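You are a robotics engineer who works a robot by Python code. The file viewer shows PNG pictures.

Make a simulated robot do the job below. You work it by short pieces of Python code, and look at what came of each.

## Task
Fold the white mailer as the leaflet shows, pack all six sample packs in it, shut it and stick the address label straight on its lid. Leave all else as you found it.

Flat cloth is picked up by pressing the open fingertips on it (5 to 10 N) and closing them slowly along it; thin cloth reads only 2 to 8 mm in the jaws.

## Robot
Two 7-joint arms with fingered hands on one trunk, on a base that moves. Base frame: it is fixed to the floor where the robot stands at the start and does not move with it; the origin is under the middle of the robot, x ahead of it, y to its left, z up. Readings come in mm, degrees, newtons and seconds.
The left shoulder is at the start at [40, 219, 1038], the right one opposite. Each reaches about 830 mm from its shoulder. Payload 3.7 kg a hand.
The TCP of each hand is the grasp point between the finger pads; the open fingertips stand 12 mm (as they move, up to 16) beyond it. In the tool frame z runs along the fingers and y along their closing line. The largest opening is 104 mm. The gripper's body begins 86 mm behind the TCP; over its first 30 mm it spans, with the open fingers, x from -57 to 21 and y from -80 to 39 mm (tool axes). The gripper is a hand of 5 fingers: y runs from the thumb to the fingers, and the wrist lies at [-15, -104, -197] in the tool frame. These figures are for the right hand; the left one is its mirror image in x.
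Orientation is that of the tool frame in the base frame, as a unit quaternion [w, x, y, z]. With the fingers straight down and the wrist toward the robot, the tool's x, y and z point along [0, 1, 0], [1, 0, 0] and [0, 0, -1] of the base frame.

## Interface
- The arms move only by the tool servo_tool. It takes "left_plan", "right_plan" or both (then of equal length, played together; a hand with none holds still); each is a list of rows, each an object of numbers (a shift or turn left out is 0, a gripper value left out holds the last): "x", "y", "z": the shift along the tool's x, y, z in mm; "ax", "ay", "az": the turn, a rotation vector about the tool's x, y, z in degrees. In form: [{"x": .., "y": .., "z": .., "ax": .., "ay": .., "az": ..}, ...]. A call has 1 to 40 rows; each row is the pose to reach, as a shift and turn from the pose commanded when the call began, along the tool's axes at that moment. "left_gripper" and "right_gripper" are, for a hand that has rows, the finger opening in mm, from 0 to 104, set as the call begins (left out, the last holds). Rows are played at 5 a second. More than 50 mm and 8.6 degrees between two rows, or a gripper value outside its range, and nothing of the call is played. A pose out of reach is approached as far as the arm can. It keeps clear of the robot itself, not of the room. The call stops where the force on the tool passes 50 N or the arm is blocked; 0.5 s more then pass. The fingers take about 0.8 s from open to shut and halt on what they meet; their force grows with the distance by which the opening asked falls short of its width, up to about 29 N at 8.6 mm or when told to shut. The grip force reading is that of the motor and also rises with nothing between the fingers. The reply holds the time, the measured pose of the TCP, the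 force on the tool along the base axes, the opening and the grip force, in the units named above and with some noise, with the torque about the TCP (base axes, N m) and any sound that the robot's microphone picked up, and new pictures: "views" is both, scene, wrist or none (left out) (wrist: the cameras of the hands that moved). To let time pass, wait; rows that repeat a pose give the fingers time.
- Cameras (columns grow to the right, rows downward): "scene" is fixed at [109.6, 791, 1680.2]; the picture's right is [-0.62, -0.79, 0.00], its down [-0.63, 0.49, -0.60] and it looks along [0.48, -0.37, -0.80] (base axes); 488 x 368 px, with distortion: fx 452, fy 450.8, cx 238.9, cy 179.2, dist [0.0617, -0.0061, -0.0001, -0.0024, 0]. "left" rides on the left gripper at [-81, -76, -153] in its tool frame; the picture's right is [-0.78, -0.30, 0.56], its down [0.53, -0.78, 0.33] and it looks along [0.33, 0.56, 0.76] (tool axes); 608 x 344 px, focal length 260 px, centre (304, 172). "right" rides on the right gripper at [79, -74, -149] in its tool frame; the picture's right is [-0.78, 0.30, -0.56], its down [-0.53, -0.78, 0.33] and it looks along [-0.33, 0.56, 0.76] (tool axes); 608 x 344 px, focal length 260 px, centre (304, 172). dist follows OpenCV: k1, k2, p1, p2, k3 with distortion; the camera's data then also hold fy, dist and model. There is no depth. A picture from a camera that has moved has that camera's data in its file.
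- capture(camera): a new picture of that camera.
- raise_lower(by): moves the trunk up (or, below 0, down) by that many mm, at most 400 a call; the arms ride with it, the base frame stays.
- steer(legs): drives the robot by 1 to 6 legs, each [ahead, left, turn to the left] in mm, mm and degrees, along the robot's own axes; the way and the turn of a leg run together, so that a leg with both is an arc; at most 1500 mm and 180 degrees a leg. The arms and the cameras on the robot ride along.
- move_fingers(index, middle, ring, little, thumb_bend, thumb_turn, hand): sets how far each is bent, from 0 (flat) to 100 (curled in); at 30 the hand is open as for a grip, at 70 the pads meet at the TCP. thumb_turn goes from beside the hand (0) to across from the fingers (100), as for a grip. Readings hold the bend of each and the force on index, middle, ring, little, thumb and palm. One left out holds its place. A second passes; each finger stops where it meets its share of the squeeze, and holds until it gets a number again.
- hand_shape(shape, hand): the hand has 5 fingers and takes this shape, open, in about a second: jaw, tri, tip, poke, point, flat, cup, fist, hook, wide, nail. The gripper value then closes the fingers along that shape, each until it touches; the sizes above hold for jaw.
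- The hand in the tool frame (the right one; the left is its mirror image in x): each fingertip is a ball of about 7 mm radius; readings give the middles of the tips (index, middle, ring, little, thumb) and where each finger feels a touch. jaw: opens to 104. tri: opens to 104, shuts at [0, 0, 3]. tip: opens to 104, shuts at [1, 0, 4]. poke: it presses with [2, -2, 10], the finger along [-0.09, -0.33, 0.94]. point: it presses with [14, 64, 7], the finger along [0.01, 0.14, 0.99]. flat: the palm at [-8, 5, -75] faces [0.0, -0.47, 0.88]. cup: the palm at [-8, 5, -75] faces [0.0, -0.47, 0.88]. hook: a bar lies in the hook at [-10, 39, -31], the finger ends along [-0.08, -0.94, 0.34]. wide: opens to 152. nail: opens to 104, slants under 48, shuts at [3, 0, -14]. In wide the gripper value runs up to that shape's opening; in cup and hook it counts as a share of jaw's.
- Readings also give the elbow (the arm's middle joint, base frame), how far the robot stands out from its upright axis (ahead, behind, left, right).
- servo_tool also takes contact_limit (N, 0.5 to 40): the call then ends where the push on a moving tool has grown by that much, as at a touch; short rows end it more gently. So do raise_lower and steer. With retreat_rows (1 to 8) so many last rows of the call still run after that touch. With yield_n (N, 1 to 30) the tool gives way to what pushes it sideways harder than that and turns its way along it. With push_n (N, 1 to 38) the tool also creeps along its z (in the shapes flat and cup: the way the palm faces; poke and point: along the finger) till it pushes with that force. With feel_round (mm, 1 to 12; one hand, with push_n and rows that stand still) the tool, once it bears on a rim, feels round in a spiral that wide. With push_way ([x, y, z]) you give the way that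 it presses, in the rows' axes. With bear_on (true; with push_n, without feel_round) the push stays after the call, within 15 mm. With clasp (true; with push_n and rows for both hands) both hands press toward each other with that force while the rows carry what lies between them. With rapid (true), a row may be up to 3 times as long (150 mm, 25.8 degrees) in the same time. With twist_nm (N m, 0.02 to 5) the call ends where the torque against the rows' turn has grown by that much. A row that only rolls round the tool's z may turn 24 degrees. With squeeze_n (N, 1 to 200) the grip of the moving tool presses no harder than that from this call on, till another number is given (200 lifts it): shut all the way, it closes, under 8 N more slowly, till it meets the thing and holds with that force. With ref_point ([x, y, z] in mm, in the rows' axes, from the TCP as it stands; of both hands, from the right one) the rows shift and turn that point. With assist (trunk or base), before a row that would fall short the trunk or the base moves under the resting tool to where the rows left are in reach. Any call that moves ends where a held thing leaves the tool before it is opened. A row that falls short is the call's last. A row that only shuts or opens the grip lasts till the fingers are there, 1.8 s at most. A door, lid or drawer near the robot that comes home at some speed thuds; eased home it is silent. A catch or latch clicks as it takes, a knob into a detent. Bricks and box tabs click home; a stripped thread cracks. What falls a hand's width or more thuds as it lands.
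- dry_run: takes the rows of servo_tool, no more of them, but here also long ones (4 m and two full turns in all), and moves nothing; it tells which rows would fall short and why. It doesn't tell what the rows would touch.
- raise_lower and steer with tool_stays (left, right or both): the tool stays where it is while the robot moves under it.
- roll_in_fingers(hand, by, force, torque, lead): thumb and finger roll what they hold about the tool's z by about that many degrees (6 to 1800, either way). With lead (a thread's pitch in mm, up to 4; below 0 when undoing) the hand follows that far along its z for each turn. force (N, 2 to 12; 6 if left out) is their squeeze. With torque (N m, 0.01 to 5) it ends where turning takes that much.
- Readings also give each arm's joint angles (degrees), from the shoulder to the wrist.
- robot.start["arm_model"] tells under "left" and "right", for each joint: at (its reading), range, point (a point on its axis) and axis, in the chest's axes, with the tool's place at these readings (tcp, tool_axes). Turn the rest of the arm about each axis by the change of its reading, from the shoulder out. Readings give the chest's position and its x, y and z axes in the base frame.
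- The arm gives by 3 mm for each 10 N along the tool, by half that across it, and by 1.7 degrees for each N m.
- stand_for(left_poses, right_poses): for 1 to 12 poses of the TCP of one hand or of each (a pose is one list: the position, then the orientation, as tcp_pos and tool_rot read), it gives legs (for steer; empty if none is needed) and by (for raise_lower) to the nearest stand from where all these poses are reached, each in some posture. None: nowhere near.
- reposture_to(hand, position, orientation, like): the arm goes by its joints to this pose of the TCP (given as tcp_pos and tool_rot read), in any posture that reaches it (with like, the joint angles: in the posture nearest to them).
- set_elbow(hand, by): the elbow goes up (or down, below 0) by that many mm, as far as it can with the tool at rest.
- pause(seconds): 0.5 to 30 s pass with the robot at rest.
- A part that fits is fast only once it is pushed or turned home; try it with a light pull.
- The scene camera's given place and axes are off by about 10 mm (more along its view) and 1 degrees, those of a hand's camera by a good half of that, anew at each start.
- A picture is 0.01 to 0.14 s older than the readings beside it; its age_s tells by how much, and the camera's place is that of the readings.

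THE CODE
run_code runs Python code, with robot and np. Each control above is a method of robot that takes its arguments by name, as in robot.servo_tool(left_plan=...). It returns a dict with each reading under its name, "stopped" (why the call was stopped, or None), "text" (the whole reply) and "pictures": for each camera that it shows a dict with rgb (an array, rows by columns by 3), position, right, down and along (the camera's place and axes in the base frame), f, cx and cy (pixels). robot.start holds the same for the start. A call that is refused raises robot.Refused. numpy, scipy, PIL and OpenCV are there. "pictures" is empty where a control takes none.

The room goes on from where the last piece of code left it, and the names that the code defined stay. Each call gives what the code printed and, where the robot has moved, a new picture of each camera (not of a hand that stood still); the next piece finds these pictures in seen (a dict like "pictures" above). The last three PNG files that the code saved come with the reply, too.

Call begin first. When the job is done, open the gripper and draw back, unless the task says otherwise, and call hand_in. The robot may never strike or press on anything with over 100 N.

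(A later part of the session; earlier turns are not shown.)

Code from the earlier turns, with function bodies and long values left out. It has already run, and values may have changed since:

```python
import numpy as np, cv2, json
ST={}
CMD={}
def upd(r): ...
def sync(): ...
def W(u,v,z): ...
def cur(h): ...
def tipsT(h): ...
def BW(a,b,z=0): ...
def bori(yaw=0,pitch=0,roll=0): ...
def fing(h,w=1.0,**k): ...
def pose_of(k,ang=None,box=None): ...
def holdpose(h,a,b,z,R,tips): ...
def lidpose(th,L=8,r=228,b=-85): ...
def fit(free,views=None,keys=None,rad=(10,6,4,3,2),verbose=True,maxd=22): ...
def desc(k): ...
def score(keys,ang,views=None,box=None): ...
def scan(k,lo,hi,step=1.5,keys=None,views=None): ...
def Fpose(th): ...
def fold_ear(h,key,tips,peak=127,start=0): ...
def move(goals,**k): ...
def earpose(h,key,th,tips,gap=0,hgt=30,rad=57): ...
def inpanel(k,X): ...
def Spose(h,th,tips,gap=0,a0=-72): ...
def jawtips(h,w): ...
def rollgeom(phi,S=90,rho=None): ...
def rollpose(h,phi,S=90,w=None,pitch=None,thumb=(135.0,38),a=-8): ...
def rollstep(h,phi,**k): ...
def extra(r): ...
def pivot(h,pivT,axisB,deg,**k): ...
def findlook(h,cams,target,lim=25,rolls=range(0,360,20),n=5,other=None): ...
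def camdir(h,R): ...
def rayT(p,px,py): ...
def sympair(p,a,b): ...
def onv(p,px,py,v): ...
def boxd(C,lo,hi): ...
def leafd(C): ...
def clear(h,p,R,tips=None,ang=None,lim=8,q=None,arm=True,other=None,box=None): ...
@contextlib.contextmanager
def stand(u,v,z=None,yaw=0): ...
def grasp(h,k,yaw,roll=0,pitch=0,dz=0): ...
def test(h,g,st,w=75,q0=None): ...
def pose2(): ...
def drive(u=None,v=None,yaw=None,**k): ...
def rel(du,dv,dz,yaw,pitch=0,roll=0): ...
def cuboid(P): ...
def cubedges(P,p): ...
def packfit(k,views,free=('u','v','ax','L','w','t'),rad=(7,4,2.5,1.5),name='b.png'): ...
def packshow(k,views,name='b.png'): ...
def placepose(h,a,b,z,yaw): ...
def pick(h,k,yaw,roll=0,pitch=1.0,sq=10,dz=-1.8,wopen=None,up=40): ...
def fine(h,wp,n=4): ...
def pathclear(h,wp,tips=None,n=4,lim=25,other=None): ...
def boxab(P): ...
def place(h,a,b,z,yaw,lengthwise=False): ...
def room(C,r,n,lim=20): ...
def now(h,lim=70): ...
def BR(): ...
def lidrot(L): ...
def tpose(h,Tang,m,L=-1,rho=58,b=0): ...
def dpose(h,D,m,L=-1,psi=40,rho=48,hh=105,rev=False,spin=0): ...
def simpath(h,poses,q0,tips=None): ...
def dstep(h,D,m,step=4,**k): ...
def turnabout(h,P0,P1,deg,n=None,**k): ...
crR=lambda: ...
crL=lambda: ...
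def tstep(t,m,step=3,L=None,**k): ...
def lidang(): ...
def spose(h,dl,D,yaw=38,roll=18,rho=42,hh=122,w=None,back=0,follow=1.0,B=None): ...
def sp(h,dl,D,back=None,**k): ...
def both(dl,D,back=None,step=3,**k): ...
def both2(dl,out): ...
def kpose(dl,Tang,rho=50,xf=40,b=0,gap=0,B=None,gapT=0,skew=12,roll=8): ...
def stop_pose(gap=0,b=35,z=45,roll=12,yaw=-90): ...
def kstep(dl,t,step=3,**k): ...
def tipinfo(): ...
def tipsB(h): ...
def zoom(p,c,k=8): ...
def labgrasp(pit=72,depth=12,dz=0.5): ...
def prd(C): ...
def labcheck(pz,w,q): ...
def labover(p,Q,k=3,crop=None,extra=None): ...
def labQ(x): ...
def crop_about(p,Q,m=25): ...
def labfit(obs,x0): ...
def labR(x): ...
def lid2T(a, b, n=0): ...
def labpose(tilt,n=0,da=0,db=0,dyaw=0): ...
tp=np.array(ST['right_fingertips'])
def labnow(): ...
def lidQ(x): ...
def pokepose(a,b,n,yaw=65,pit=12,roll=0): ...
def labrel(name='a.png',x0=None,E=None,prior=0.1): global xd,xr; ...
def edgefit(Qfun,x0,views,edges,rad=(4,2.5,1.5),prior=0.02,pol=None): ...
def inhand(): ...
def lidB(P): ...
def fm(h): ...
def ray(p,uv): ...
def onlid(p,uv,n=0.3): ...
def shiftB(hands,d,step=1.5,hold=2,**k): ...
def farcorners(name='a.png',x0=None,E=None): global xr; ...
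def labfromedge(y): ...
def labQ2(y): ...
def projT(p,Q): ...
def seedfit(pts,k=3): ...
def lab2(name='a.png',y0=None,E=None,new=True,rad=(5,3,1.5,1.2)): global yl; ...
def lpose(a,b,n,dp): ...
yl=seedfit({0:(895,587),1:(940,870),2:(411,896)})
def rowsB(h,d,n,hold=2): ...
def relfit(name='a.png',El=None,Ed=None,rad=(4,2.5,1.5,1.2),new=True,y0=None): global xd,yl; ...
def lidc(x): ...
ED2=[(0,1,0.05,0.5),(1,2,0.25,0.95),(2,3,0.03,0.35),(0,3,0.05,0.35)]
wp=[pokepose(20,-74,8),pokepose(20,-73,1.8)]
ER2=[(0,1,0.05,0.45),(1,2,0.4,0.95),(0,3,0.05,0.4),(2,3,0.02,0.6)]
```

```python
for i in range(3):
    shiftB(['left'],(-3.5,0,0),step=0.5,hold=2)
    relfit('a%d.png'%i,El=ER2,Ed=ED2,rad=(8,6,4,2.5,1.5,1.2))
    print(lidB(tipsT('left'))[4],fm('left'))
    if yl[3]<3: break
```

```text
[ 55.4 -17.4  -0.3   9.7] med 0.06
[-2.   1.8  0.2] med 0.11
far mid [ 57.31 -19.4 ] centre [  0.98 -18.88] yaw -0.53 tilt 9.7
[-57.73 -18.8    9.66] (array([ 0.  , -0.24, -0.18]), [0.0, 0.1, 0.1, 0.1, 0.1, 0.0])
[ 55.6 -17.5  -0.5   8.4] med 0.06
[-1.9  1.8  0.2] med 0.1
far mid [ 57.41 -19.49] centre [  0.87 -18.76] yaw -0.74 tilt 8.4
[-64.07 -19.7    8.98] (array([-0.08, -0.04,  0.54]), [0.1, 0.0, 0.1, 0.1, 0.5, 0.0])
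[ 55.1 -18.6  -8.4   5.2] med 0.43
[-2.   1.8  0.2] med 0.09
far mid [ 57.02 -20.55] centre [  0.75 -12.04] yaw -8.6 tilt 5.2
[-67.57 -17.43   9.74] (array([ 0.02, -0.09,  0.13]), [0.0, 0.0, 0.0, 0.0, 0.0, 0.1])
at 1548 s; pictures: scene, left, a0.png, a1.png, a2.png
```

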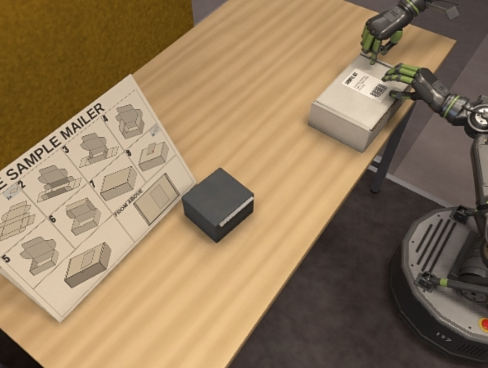

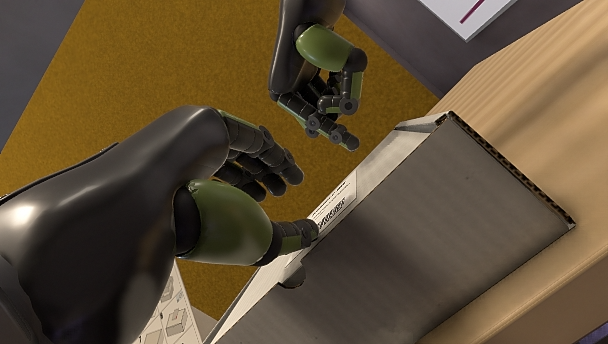

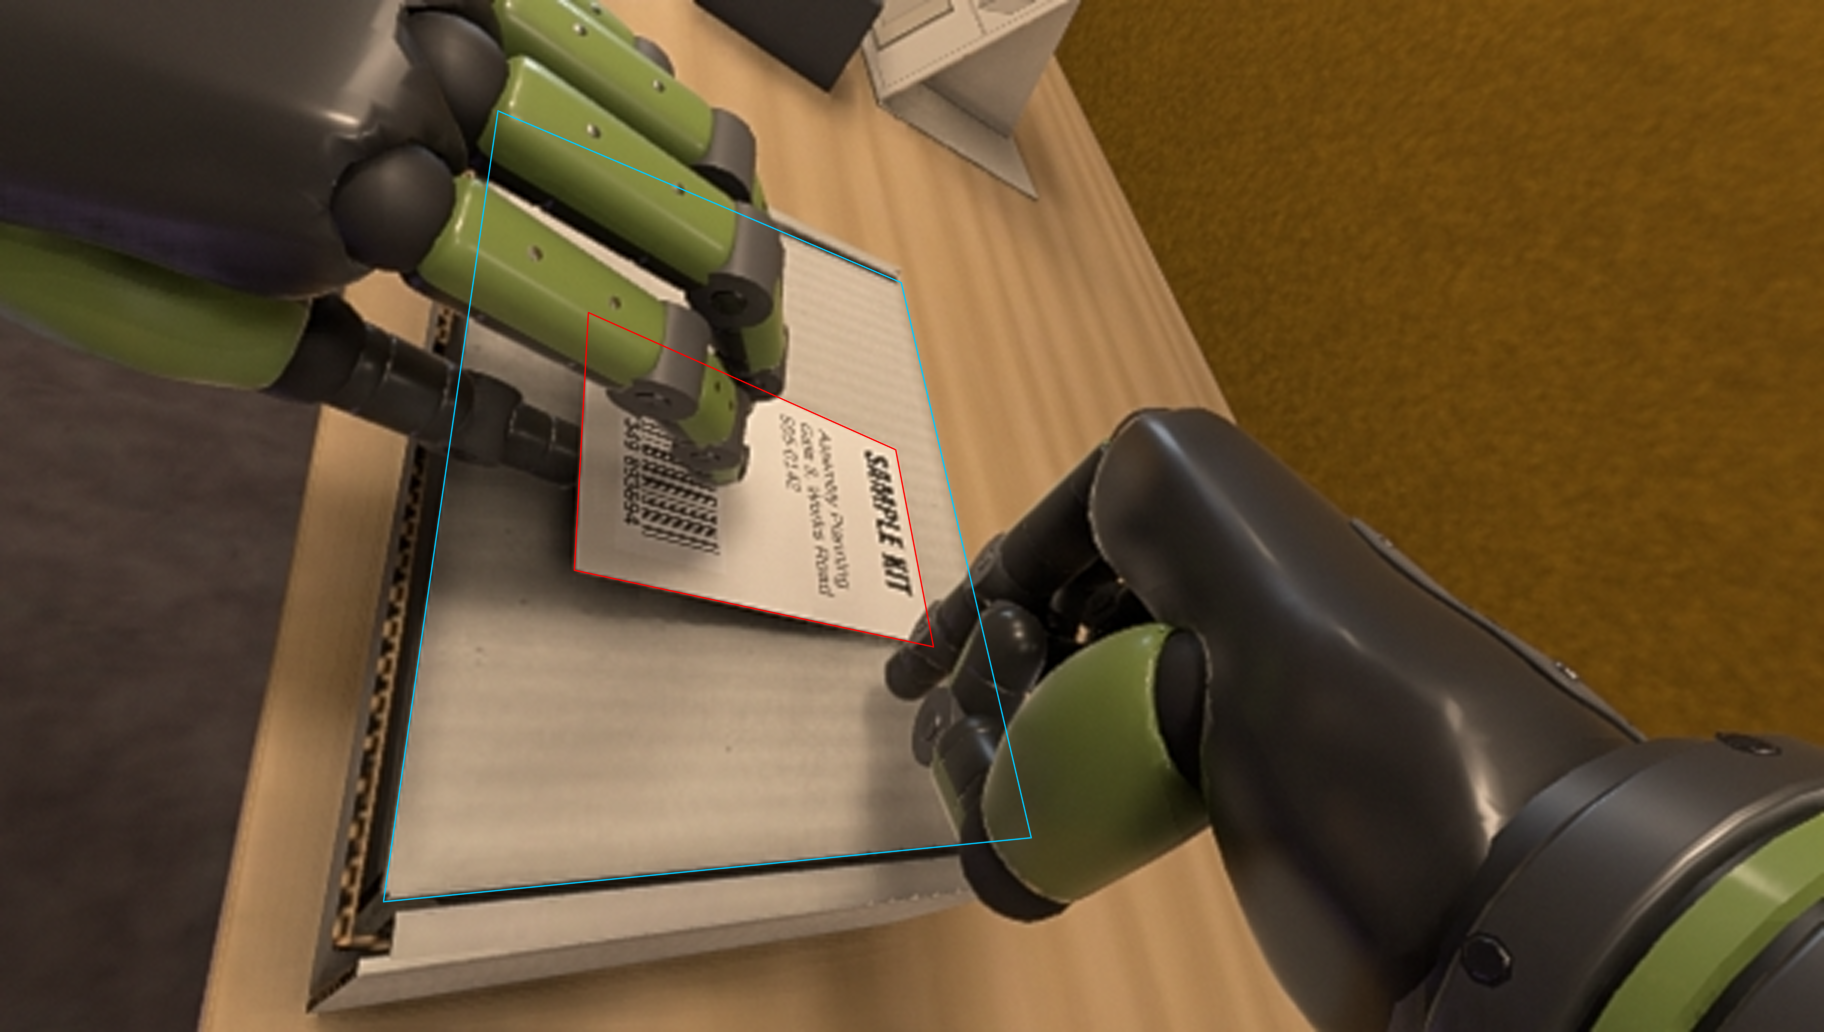

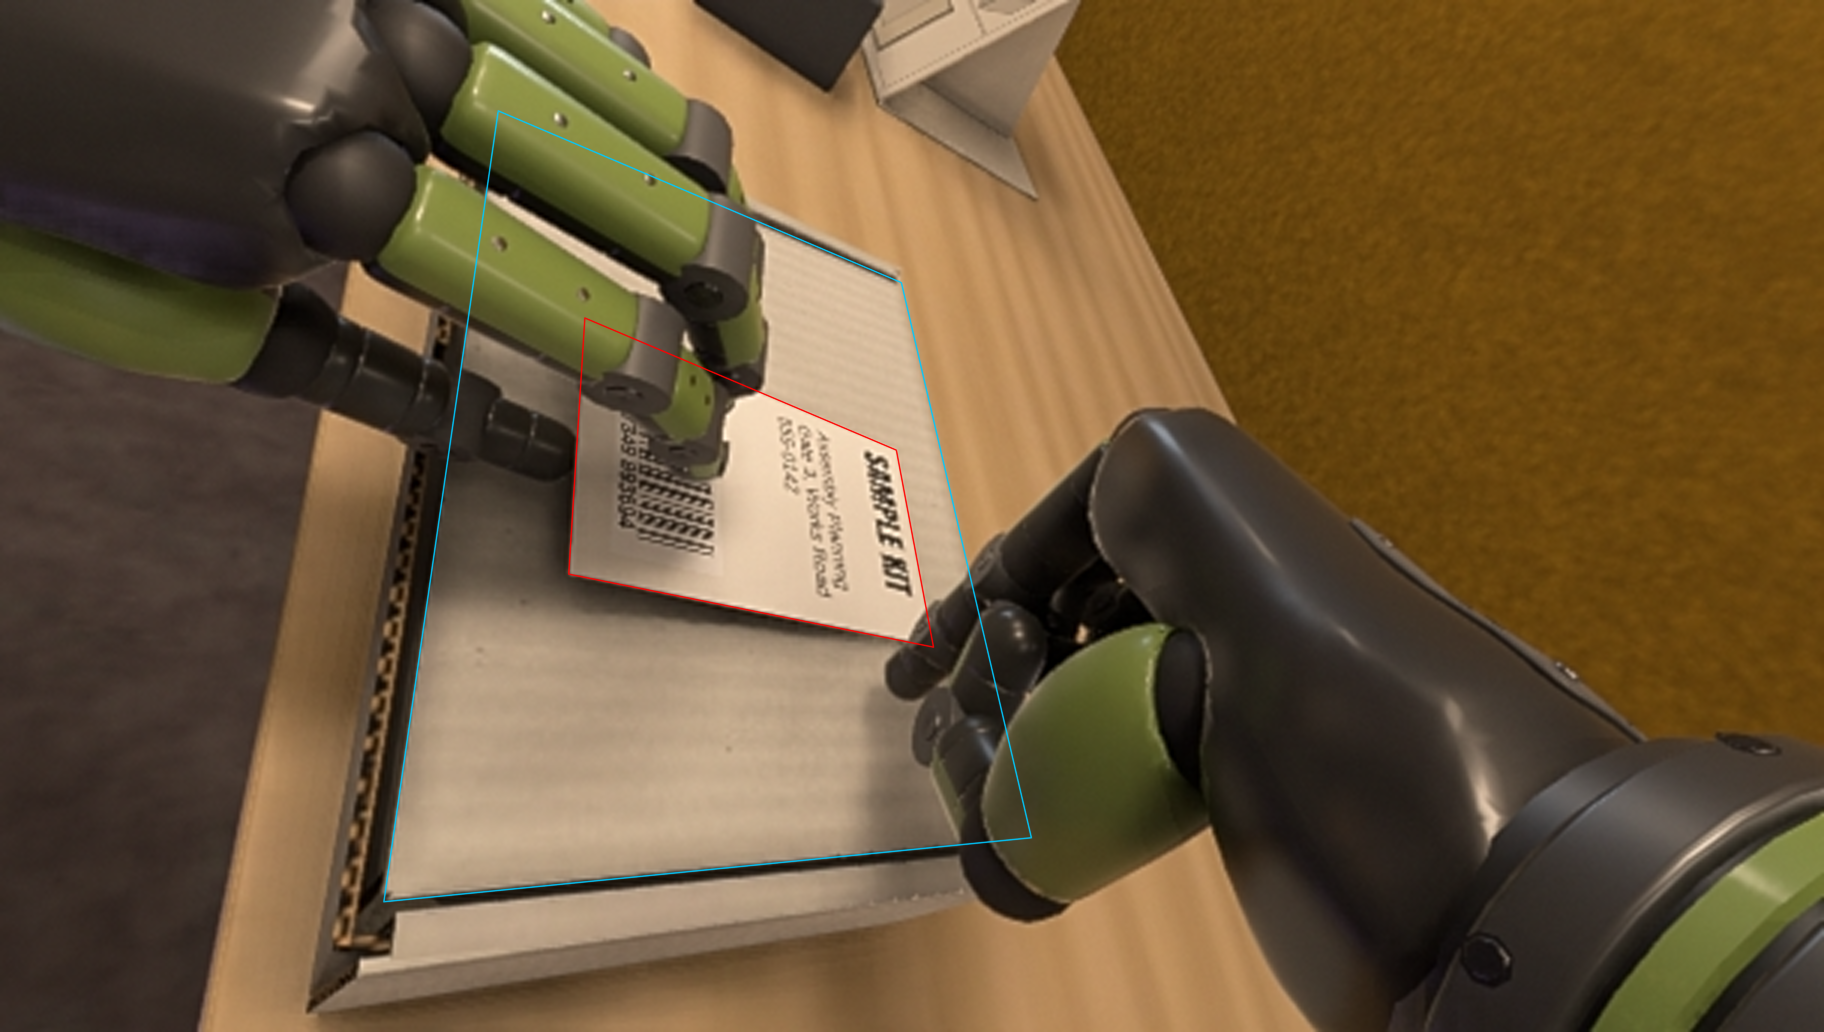

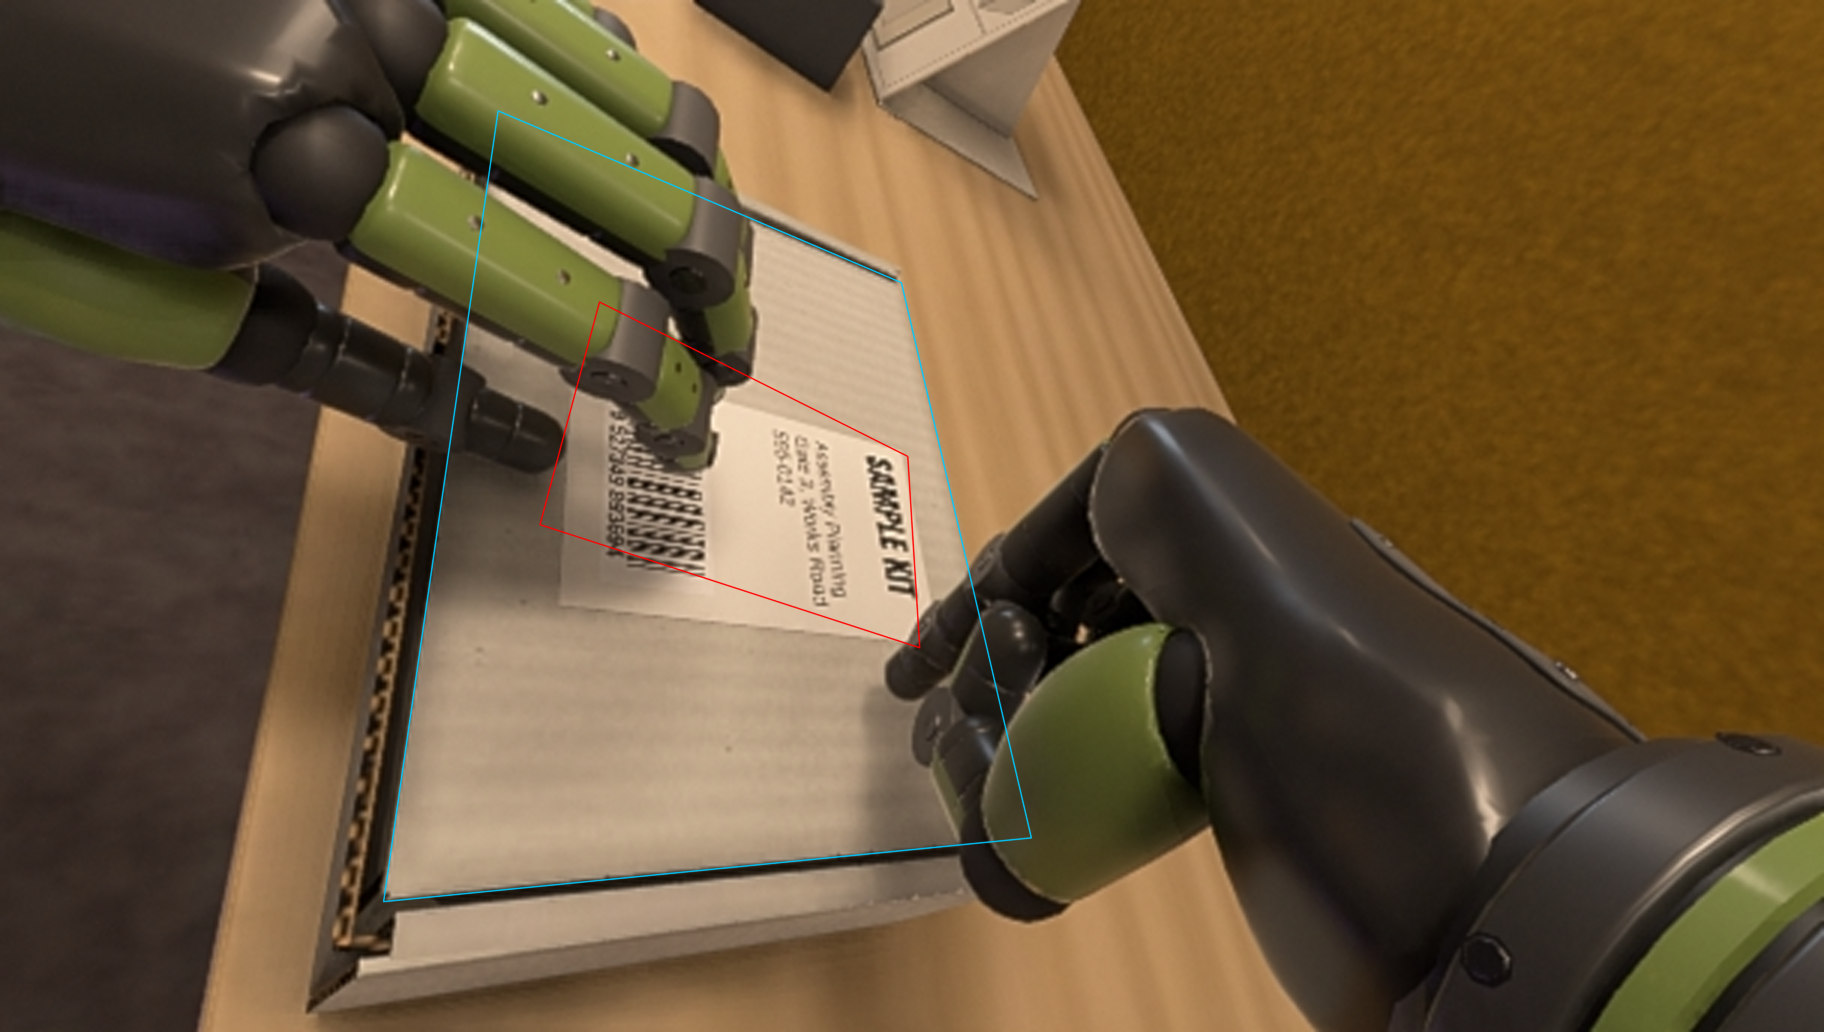

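```python
shiftB(['left'],(-4,0,25),step=4,hold=1)
p,R=CMD['left']
wp=[(p+np.array(BR())@np.array([-50,70,50.]),R)]
print(pathclear('left',wp,tips=np.array(ST['left_fingertips']),lim=25,other=cur('right')))
r=move({'left':wp},step=15,hold=1,quiet=True); print(r['stopped'])
wp=[(np.array(BW(70,-105,165)),bori(65,12))]
print(pathclear('right',wp,tips=tp,lim=25,other=cur('left')))
r=move({'right':wp},step=15,hold=2,quiet=True); print(r['stopped'])
EA=[(0,1,0.05,0.95),(1,2,0.05,0.95),(0,3,0.05,0.95),(2,3,0.05,0.95)]
ED3=[(0,1,0.05,0.7),(1,2,0.3,0.95),(2,3,0.05,0.4),(2,3,0.6,0.95),(0,3,0.05,0.95)]
relfit('a.png',El=EA,Ed=ED3,y0=np.array([56.5,-18.5,-0.5,0]),rad=(4,2.5,1.5,1.2))
```

```text
left [-20.   3.   0. 141.  17. -25. -24.] elbow [ 22.54 -79.64 826.88] {'SHORT': (39, 7, array([ 474.57, -130.6 ,  977.7 ]))}
{'SHORT': (39, 7, array([ 474.57, -130.6 ,  977.7 ]))}
  !! left hand out of reach, approached as far as the arm can: row 4 (row 4: joint 4 at its end (1 is at the shoulder); short by 11.0 mm and 0.0 degrees)
None
right [ 79.  22. -71.  76.  88. -54. -15.] elbow [ 407.36 -636.81 1080.41] {}
{}
None
[ 60.1 -17.8  -0.4  -0.4] med 0.08
[-0.3  0.4 -0. ] med 0.09
far mid [ 60.39 -18.11] centre [  3.24 -17.74] yaw -0.38 tilt -0.4
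at 1552 s; pictures: scene, right, left, a.png
```

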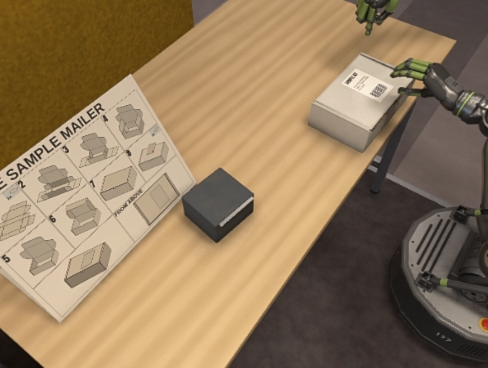

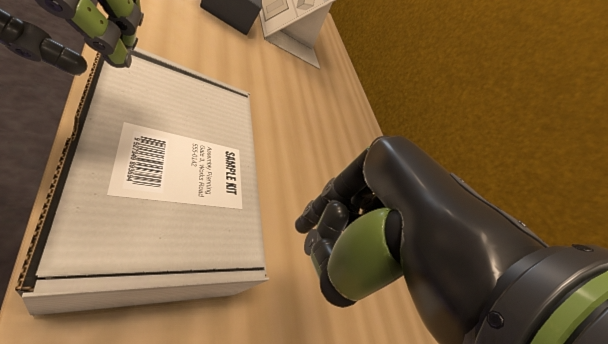

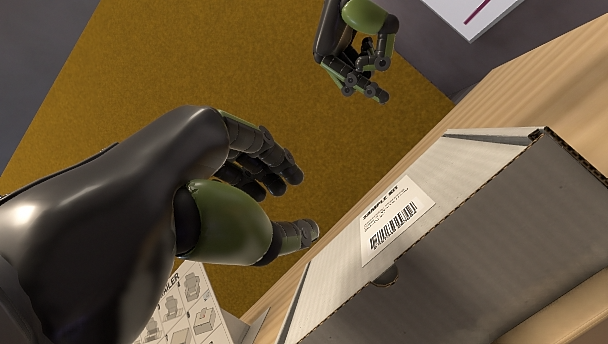

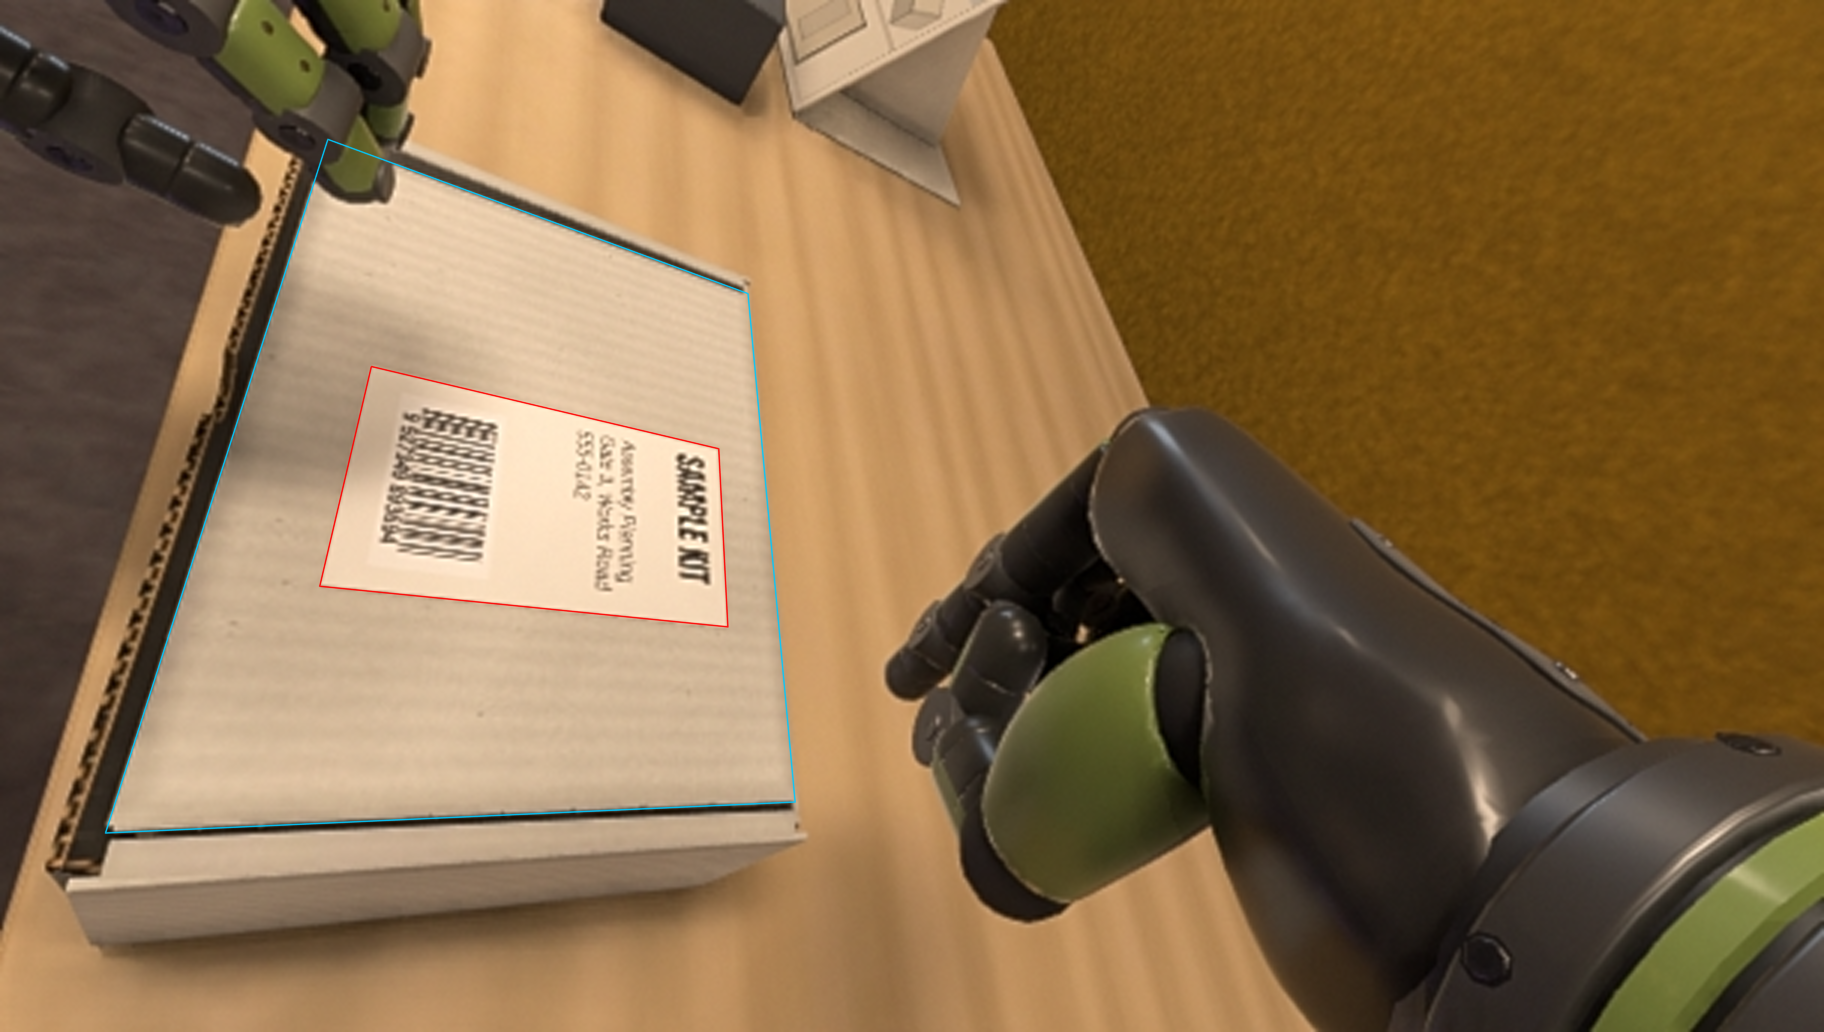

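```python
p,R=CMD['left']
for d in ([40,130,30],[60,150,40],[70,170,20]):
    wp=[(p+np.array(BR())@np.array(d,float),R)]
    c=pathclear('left',wp,tips=np.array(ST['left_fingertips']),lim=25,other=cur('right'))
    if not c: break
if not c:
    r=move({'left':wp},step=15,hold=1,quiet=True); print(r['stopped'])
def dab(a,b,F=8,n0=5,hold=14):
    wp=[pokepose(a,b,14),pokepose(a,b,n0)]
    c=pathclear('right',wp,tips=tp,lim=25,other=cur('left'))
    assert all(k in('L','F','T','B','Dl','Dr','Rr','Rl','Sr','Ir','EBr','EFr') and v[0]>0 for k,v in c.items()),c
    move({'right':wp},step=12,hold=1,quiet=True)
    move({'right':pokepose(a,b,1.5)},step=2,hold=1,quiet=True)
    way=(CMD['right'][1].T@np.array([0,0,-1.0])).round(3).tolist()
    r=robot.servo_tool(right_plan=[{'x':0}]*hold,push_n=F,push_way=way); upd(r); sync()
    print('dab',a,b,r['stopped'],r.get('right_mean force'),r['right_ft_force'],r['right_finger forces'][0],lidB(tipsT('right'))[0],[l for l in r['text'].split('\n') if 'heard' in l or 'sound' in l])
    shiftB(['right'],(0,0,16),step=4,hold=1)
dab(3,-18)
```

```text
left [-10.  53.  -1. 137.  -9. -35.  47.] elbow [ 95.57 156.52 938.67] {'SHORT': (5, 1, array([ 523.63, -103.89,  963.5 ]))}
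left [ -6.  61.  -4. 133. -11. -34.  56.] elbow [112.53 180.68 974.84] {'SHORT': (8, 1, array([ 517.72, -131.21,  958.5 ]))}
left [ -8.  63.  -4. 127. -18. -28.  65.] elbow [109.09 185.34 983.42] {'SHORT': (4, 0, array([ 520.39, -126.29,  953.5 ]))}
right [ 73.  15. -77.  84.  69. -47.   5.] elbow [ 409.99 -598.15 1043.14] {'L': (5.5, 'index3')}
dab 3 -18 None [-0.6, -0.03, 7.13] [0.9, 3.2, 8.8] 9.0 [  3.17 -15.64   8.17] []
at 1561 s; pictures: scene, right
```

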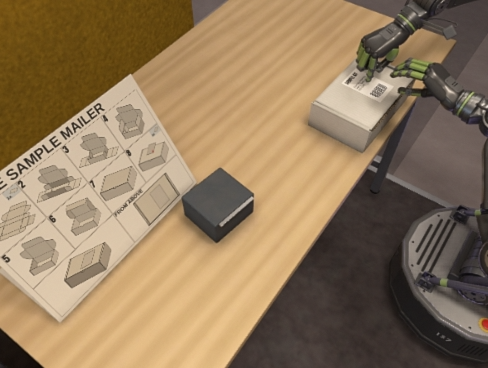

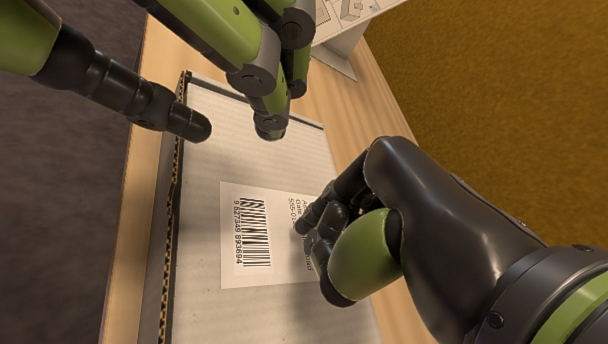

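```python
sync()
p,R=CMD['left']
wp=[(p+np.array(BR())@np.array([25,70,0.]),R),(p+np.array(BR())@np.array([70,190,20.]),R)]
c=pathclear('left',wp,tips=np.array(ST['left_fingertips']),lim=30,other=cur('right')); print(c)
if set(c)<= {'SHORT'} and c.get('SHORT',(0,))[0]<10:
    r=move({'left':wp},step=12,hold=1,quiet=True); print(r['stopped'],ST['left_joint angles'],tipsB('left')[4])
    move({'right':(np.array(BW(70,-105,165)),bori(65,12))},step=15,hold=2,quiet=True)
    relfit('a.png',El=EA,Ed=ED3,rad=(4,2.5,1.5,1.2))
```

```text
left [-11.  60.   3. 125. -10. -24.  55.] elbow [ 97.83 178.48 971.88] {'SHORT': (4, 1, array([ 516.17, -133.3 ,  950.3 ]))}
{'SHORT': (4, 1, array([ 516.17, -133.3 ,  950.3 ]))}
None [-10.5, 66.8, -2.7, 126.0, -21.8, -26.9, 72.1] [-20.6 203.2 155.8]
[ 60.5 -17.2  -0.2  -0.1] med 0.07
[-0.1  0.6  0.1] med 0.07
far mid [ 60.57 -17.83] centre [  3.42 -17.57] yaw -0.26 tilt -0.1
at 1567 s; pictures: scene, right, left, a.png
```

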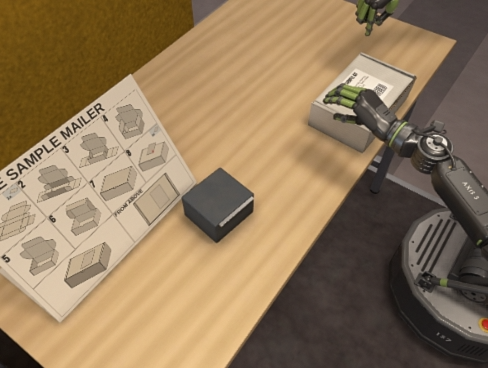

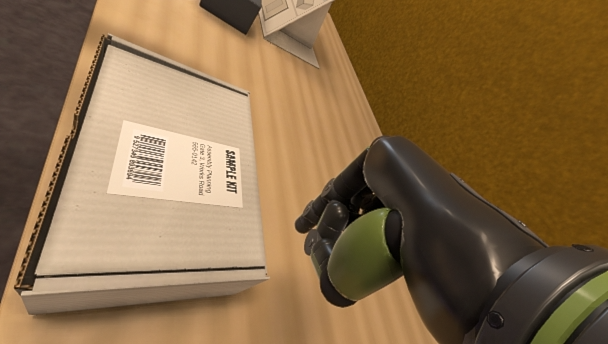

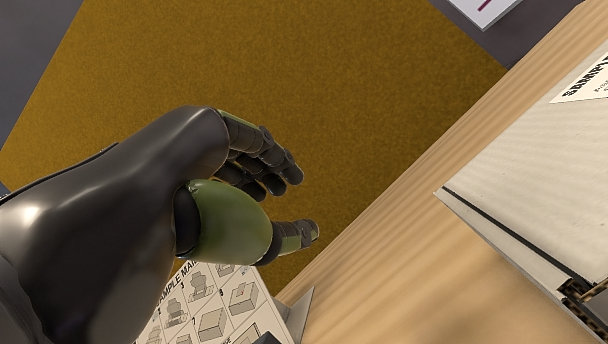

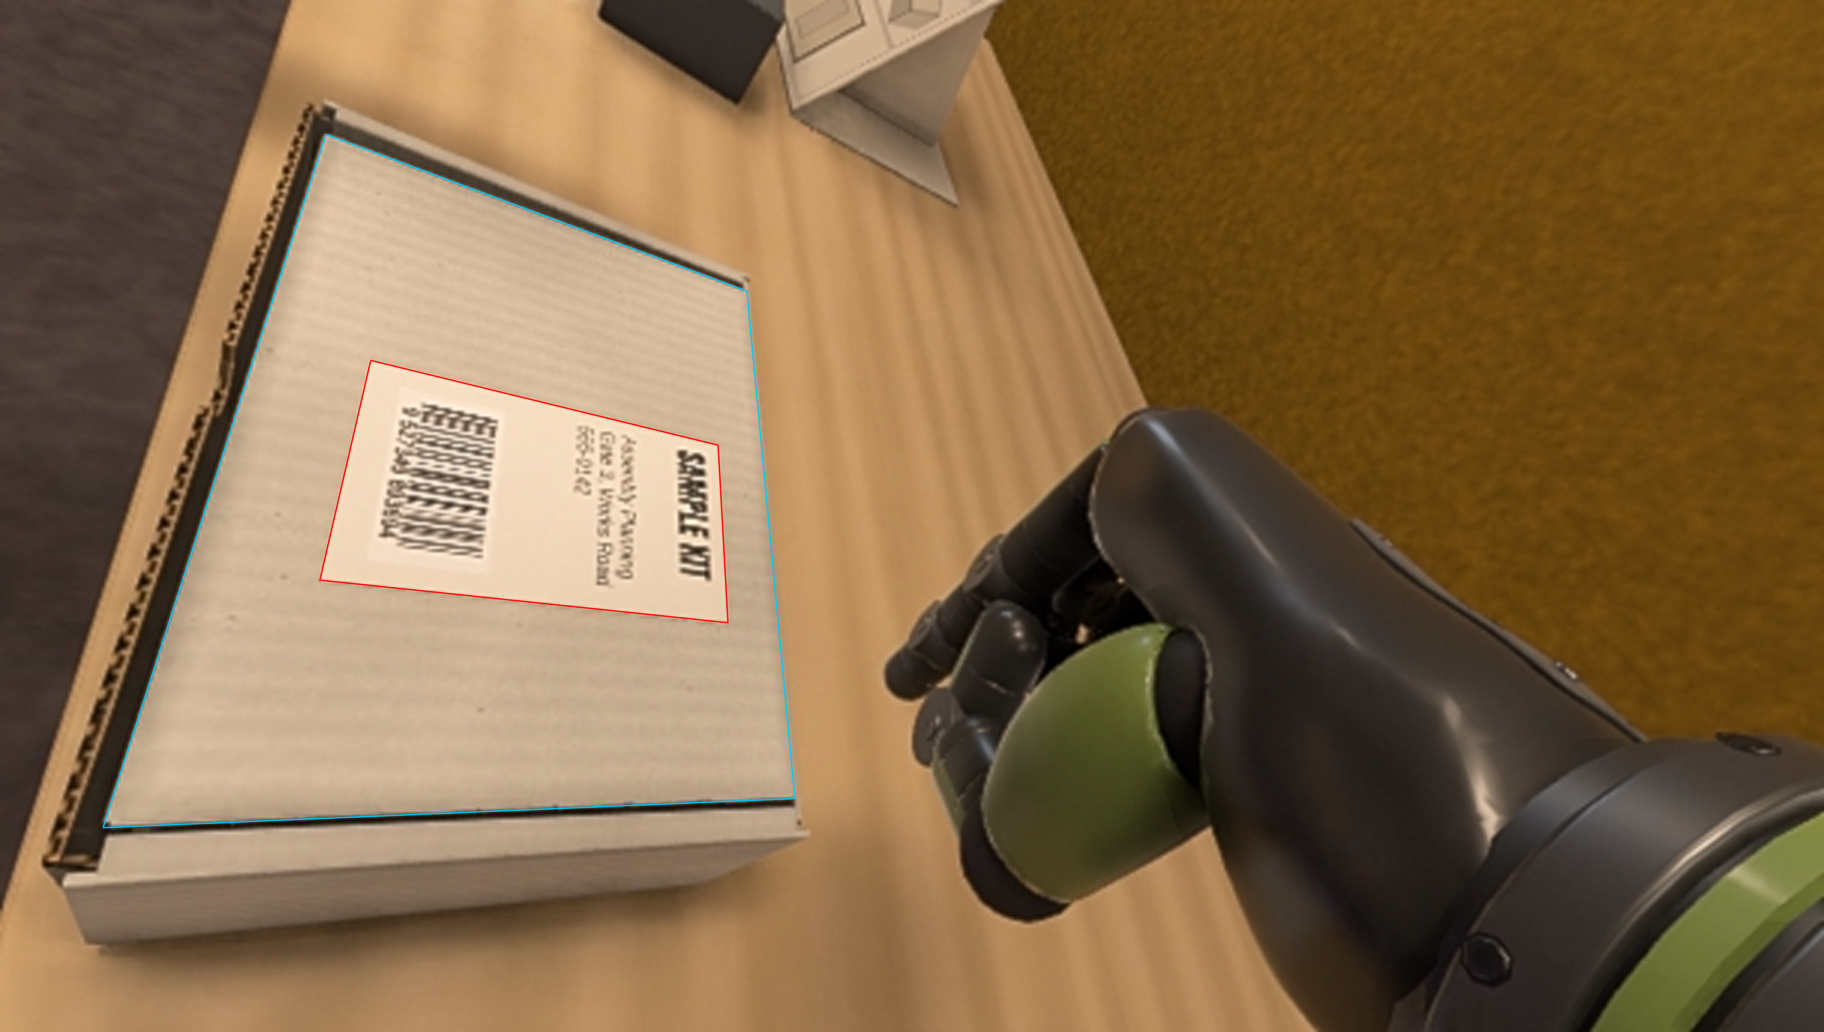

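```python
pts=[(48,-45),(48,-18),(48,8),(18,8),(18,-45),(-12,-45),(-12,8),(-42,8),(-42,-18),(-42,-45),(-20,-18),(25,-18)]
for a,b in pts: dab(a,b,F=8,hold=14)
move({'right':(np.array(BW(70,-105,165)),bori(65,12))},step=15,hold=2,quiet=True)
relfit('a.png',El=EA,Ed=ED3,rad=(4,2.5,1.5,1.2))
```

```text
right [ 73.  15. -74.  75.  78. -48.  -9.] elbow [ 410.48 -599.21 1044.28] {'L': (5.5, 'index3')}
dab 48 -45 None [-0.66, -0.44, 6.94] [-1.6, -3.1, 8.3] 8.3 [ 47.84 -43.85   5.8 ] []
right [ 74.  11. -75.  71.  77. -47.  -8.] elbow [ 413.81 -574.34 1046.82] {'L': (5.5, 'index3')}
dab 48 -18 None [-0.25, -0.26, 6.9] [-1.8, -1.4, 6.8] 7.8 [ 48.88 -17.61   5.78] []
right [ 74.   7. -75.  67.  75. -47.  -7.] elbow [ 417.52 -550.48 1047.41] {'L': (5.5, 'index3')}
dab 48 8 None [-0.29, -0.23, 7.43] [0.1, -0.5, 8.4] 8.8 [48.24  9.65  6.44] []
right [ 72.  10. -75.  77.  69. -48.   1.] elbow [ 414.31 -566.07 1040.16] {'L': (5.6, 'index3')}
dab 18 8 None [0.92, -0.43, 7.31] [0.6, -0.5, 8.6] 8.5 [19.55  9.35  7.21] []
right [ 71.  18. -73.  84.  72. -49.  -2.] elbow [ 403.16 -612.81 1035.07] {'L': (5.6, 'index3')}
dab 18 -45 None [-0.89, -0.96, 7.35] [-1.0, -1.7, 8.7] 8.2 [ 17.56 -44.18   8.03] []
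right [ 69.  20. -73.  91.  67. -50.   5.] elbow [ 396.87 -624.1  1027.39] {'L': (5.6, 'index3')}
dab -12 -45 None [0.8, -0.97, 6.99] [0.0, -2.5, 9.2] 8.8 [ -9.73 -42.91   7.19] []
right [ 70.  11. -74.  84.  63. -51.   7.] elbow [ 406.96 -575.23 1028.11] {'L': (5.6, 'index3')}
dab -12 8 None [0.35, -1.44, 7.29] [-0.5, -1.1, 8.3] 8.1 [-10.41  11.27   7.38] []
right [ 68.  13. -74.  92.  58. -53.  14.] elbow [ 404.53 -583.97 1018.62] {'L': (5.5, 'index3')}
dab -42 8 None [-0.64, -0.44, 7.17] [-0.5, -1.0, 7.6] 7.9 [-41.39   8.63   8.44] []
right [ 67.  17. -73.  95.  59. -53.  13.] elbow [ 397.54 -607.45 1017.  ] {'L': (5.5, 'index3')}
dab -42 -18 None [0.79, -0.43, 7.13] [1.1, -0.5, 7.9] 8.0 [-39.83 -17.72   6.43] []
right [ 66.  22. -72.  99.  61. -53.  11.] elbow [ 389.09 -631.29 1015.83] {'L': (5.5, 'index3')}
dab -42 -45 None [-0.62, -0.11, 6.94] [-1.6, -1.9, 8.5] 8.4 [-41.47 -44.91   7.02] []
right [ 68.  15. -72.  90.  63. -52.   7.] elbow [ 399.74 -600.16 1018.6 ] {'L': (5.5, 'index3')}
dab -20 -18 None [0.24, -0.78, 7.0] [-0.5, -1.3, 7.3] 7.6 [-20.02 -15.77   6.38] []
right [ 69.  12. -70.  78.  69. -51.  -3.] elbow [ 406.13 -581.52 1026.32] {'L': (5.6, 'index3')}
dab 25 -18 None [0.85, -0.51, 7.33] [0.9, 0.1, 7.3] 8.2 [ 25.5  -16.98   7.56] []
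[ 59.9 -17.   -0.5  -0.9] med 0.2
[-0.4  1.2  0.2] med 0.09
far mid [ 60.27 -18.45] centre [  3.13 -17.77] yaw -0.69 tilt -0.9
at 1650 s; pictures: scene, a.png
```

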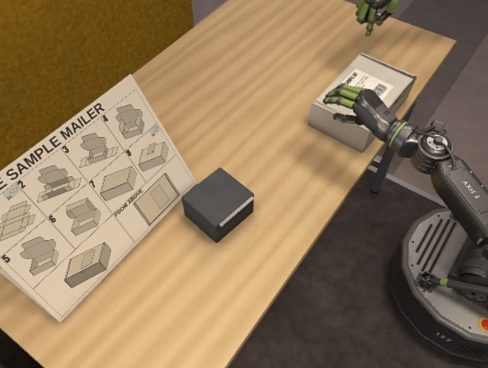

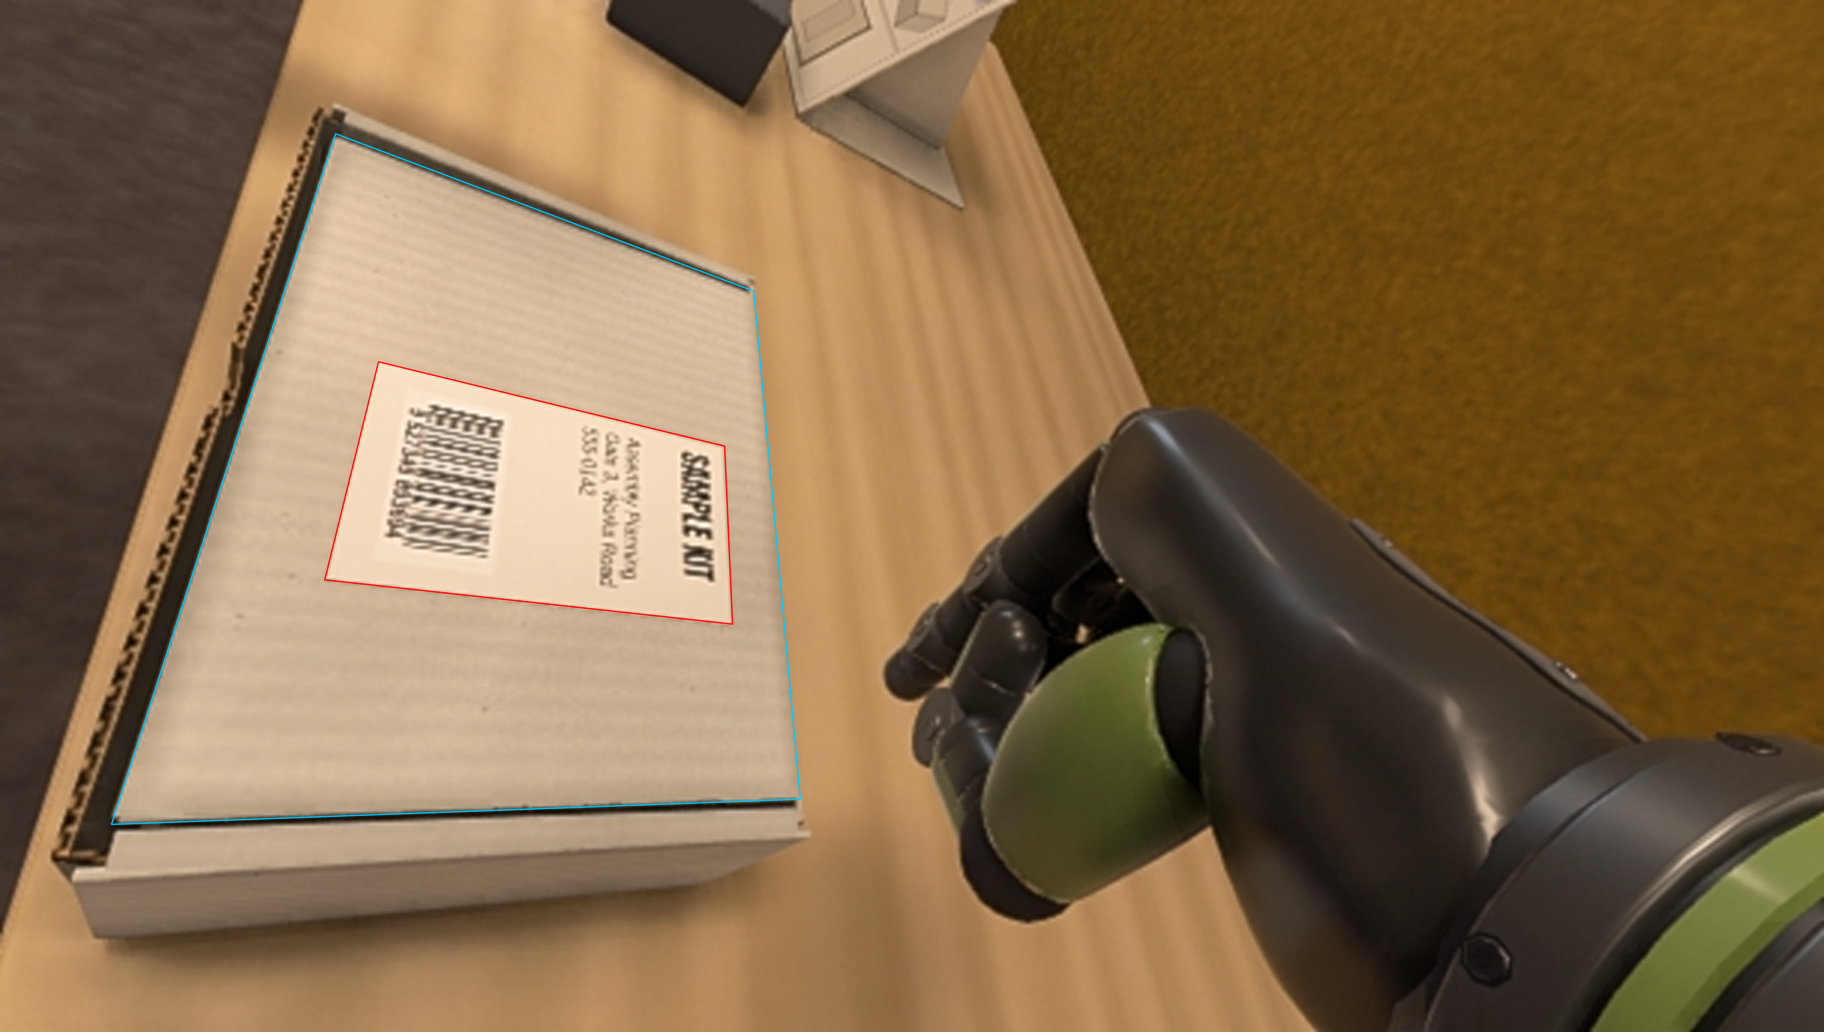

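```python
def wipe(a0,b0,a1,b1,F=5,n=22):
    move({'right':[pokepose(a0,b0,14),pokepose(a0,b0,5)]},step=12,hold=1,quiet=True)
    move({'right':pokepose(a0,b0,1.5)},step=2,hold=1,quiet=True)
    way=(CMD['right'][1].T@np.array([0,0,-1.0])).round(3).tolist()
    d=np.array(BR()).T@(np.array(W(*lid2T(a1,b1,0)))-np.array(W(*lid2T(a0,b0,0))))
    r=robot.servo_tool(right_plan=[{'x':0}]*7+rowsB('right',d,n,2),push_n=F,push_way=way); upd(r); sync()
    print('wipe',r['stopped'],r['right_ft_force'],r['right_finger forces'][0],lidB(tipsT('right'))[0],[l for l in r['text'].split('\n') if 'heard' in l or 'sound' in l])
    shiftB(['right'],(0,0,16),step=4,hold=1)
wipe(20,-12,5,-22,n=6)
move({'right':(np.array(BW(70,-105,165)),bori(65,12))},step=15,hold=2,quiet=True)
relfit('a.png',El=EA,Ed=ED3,rad=(4,2.5,1.5,1.2))
```

```text
wipe None [1.1, 1.4, 3.8] 4.4 [  3.63 -23.02   6.99] []
[ 59.4 -17.2  -0.4  -0.6] med 0.09
[-1.   1.   0.1] med 0.08
far mid [ 60.33 -18.28] centre [  3.19 -17.79] yaw -0.49 tilt -0.6
at 1660 s; pictures: scene, a.png
```

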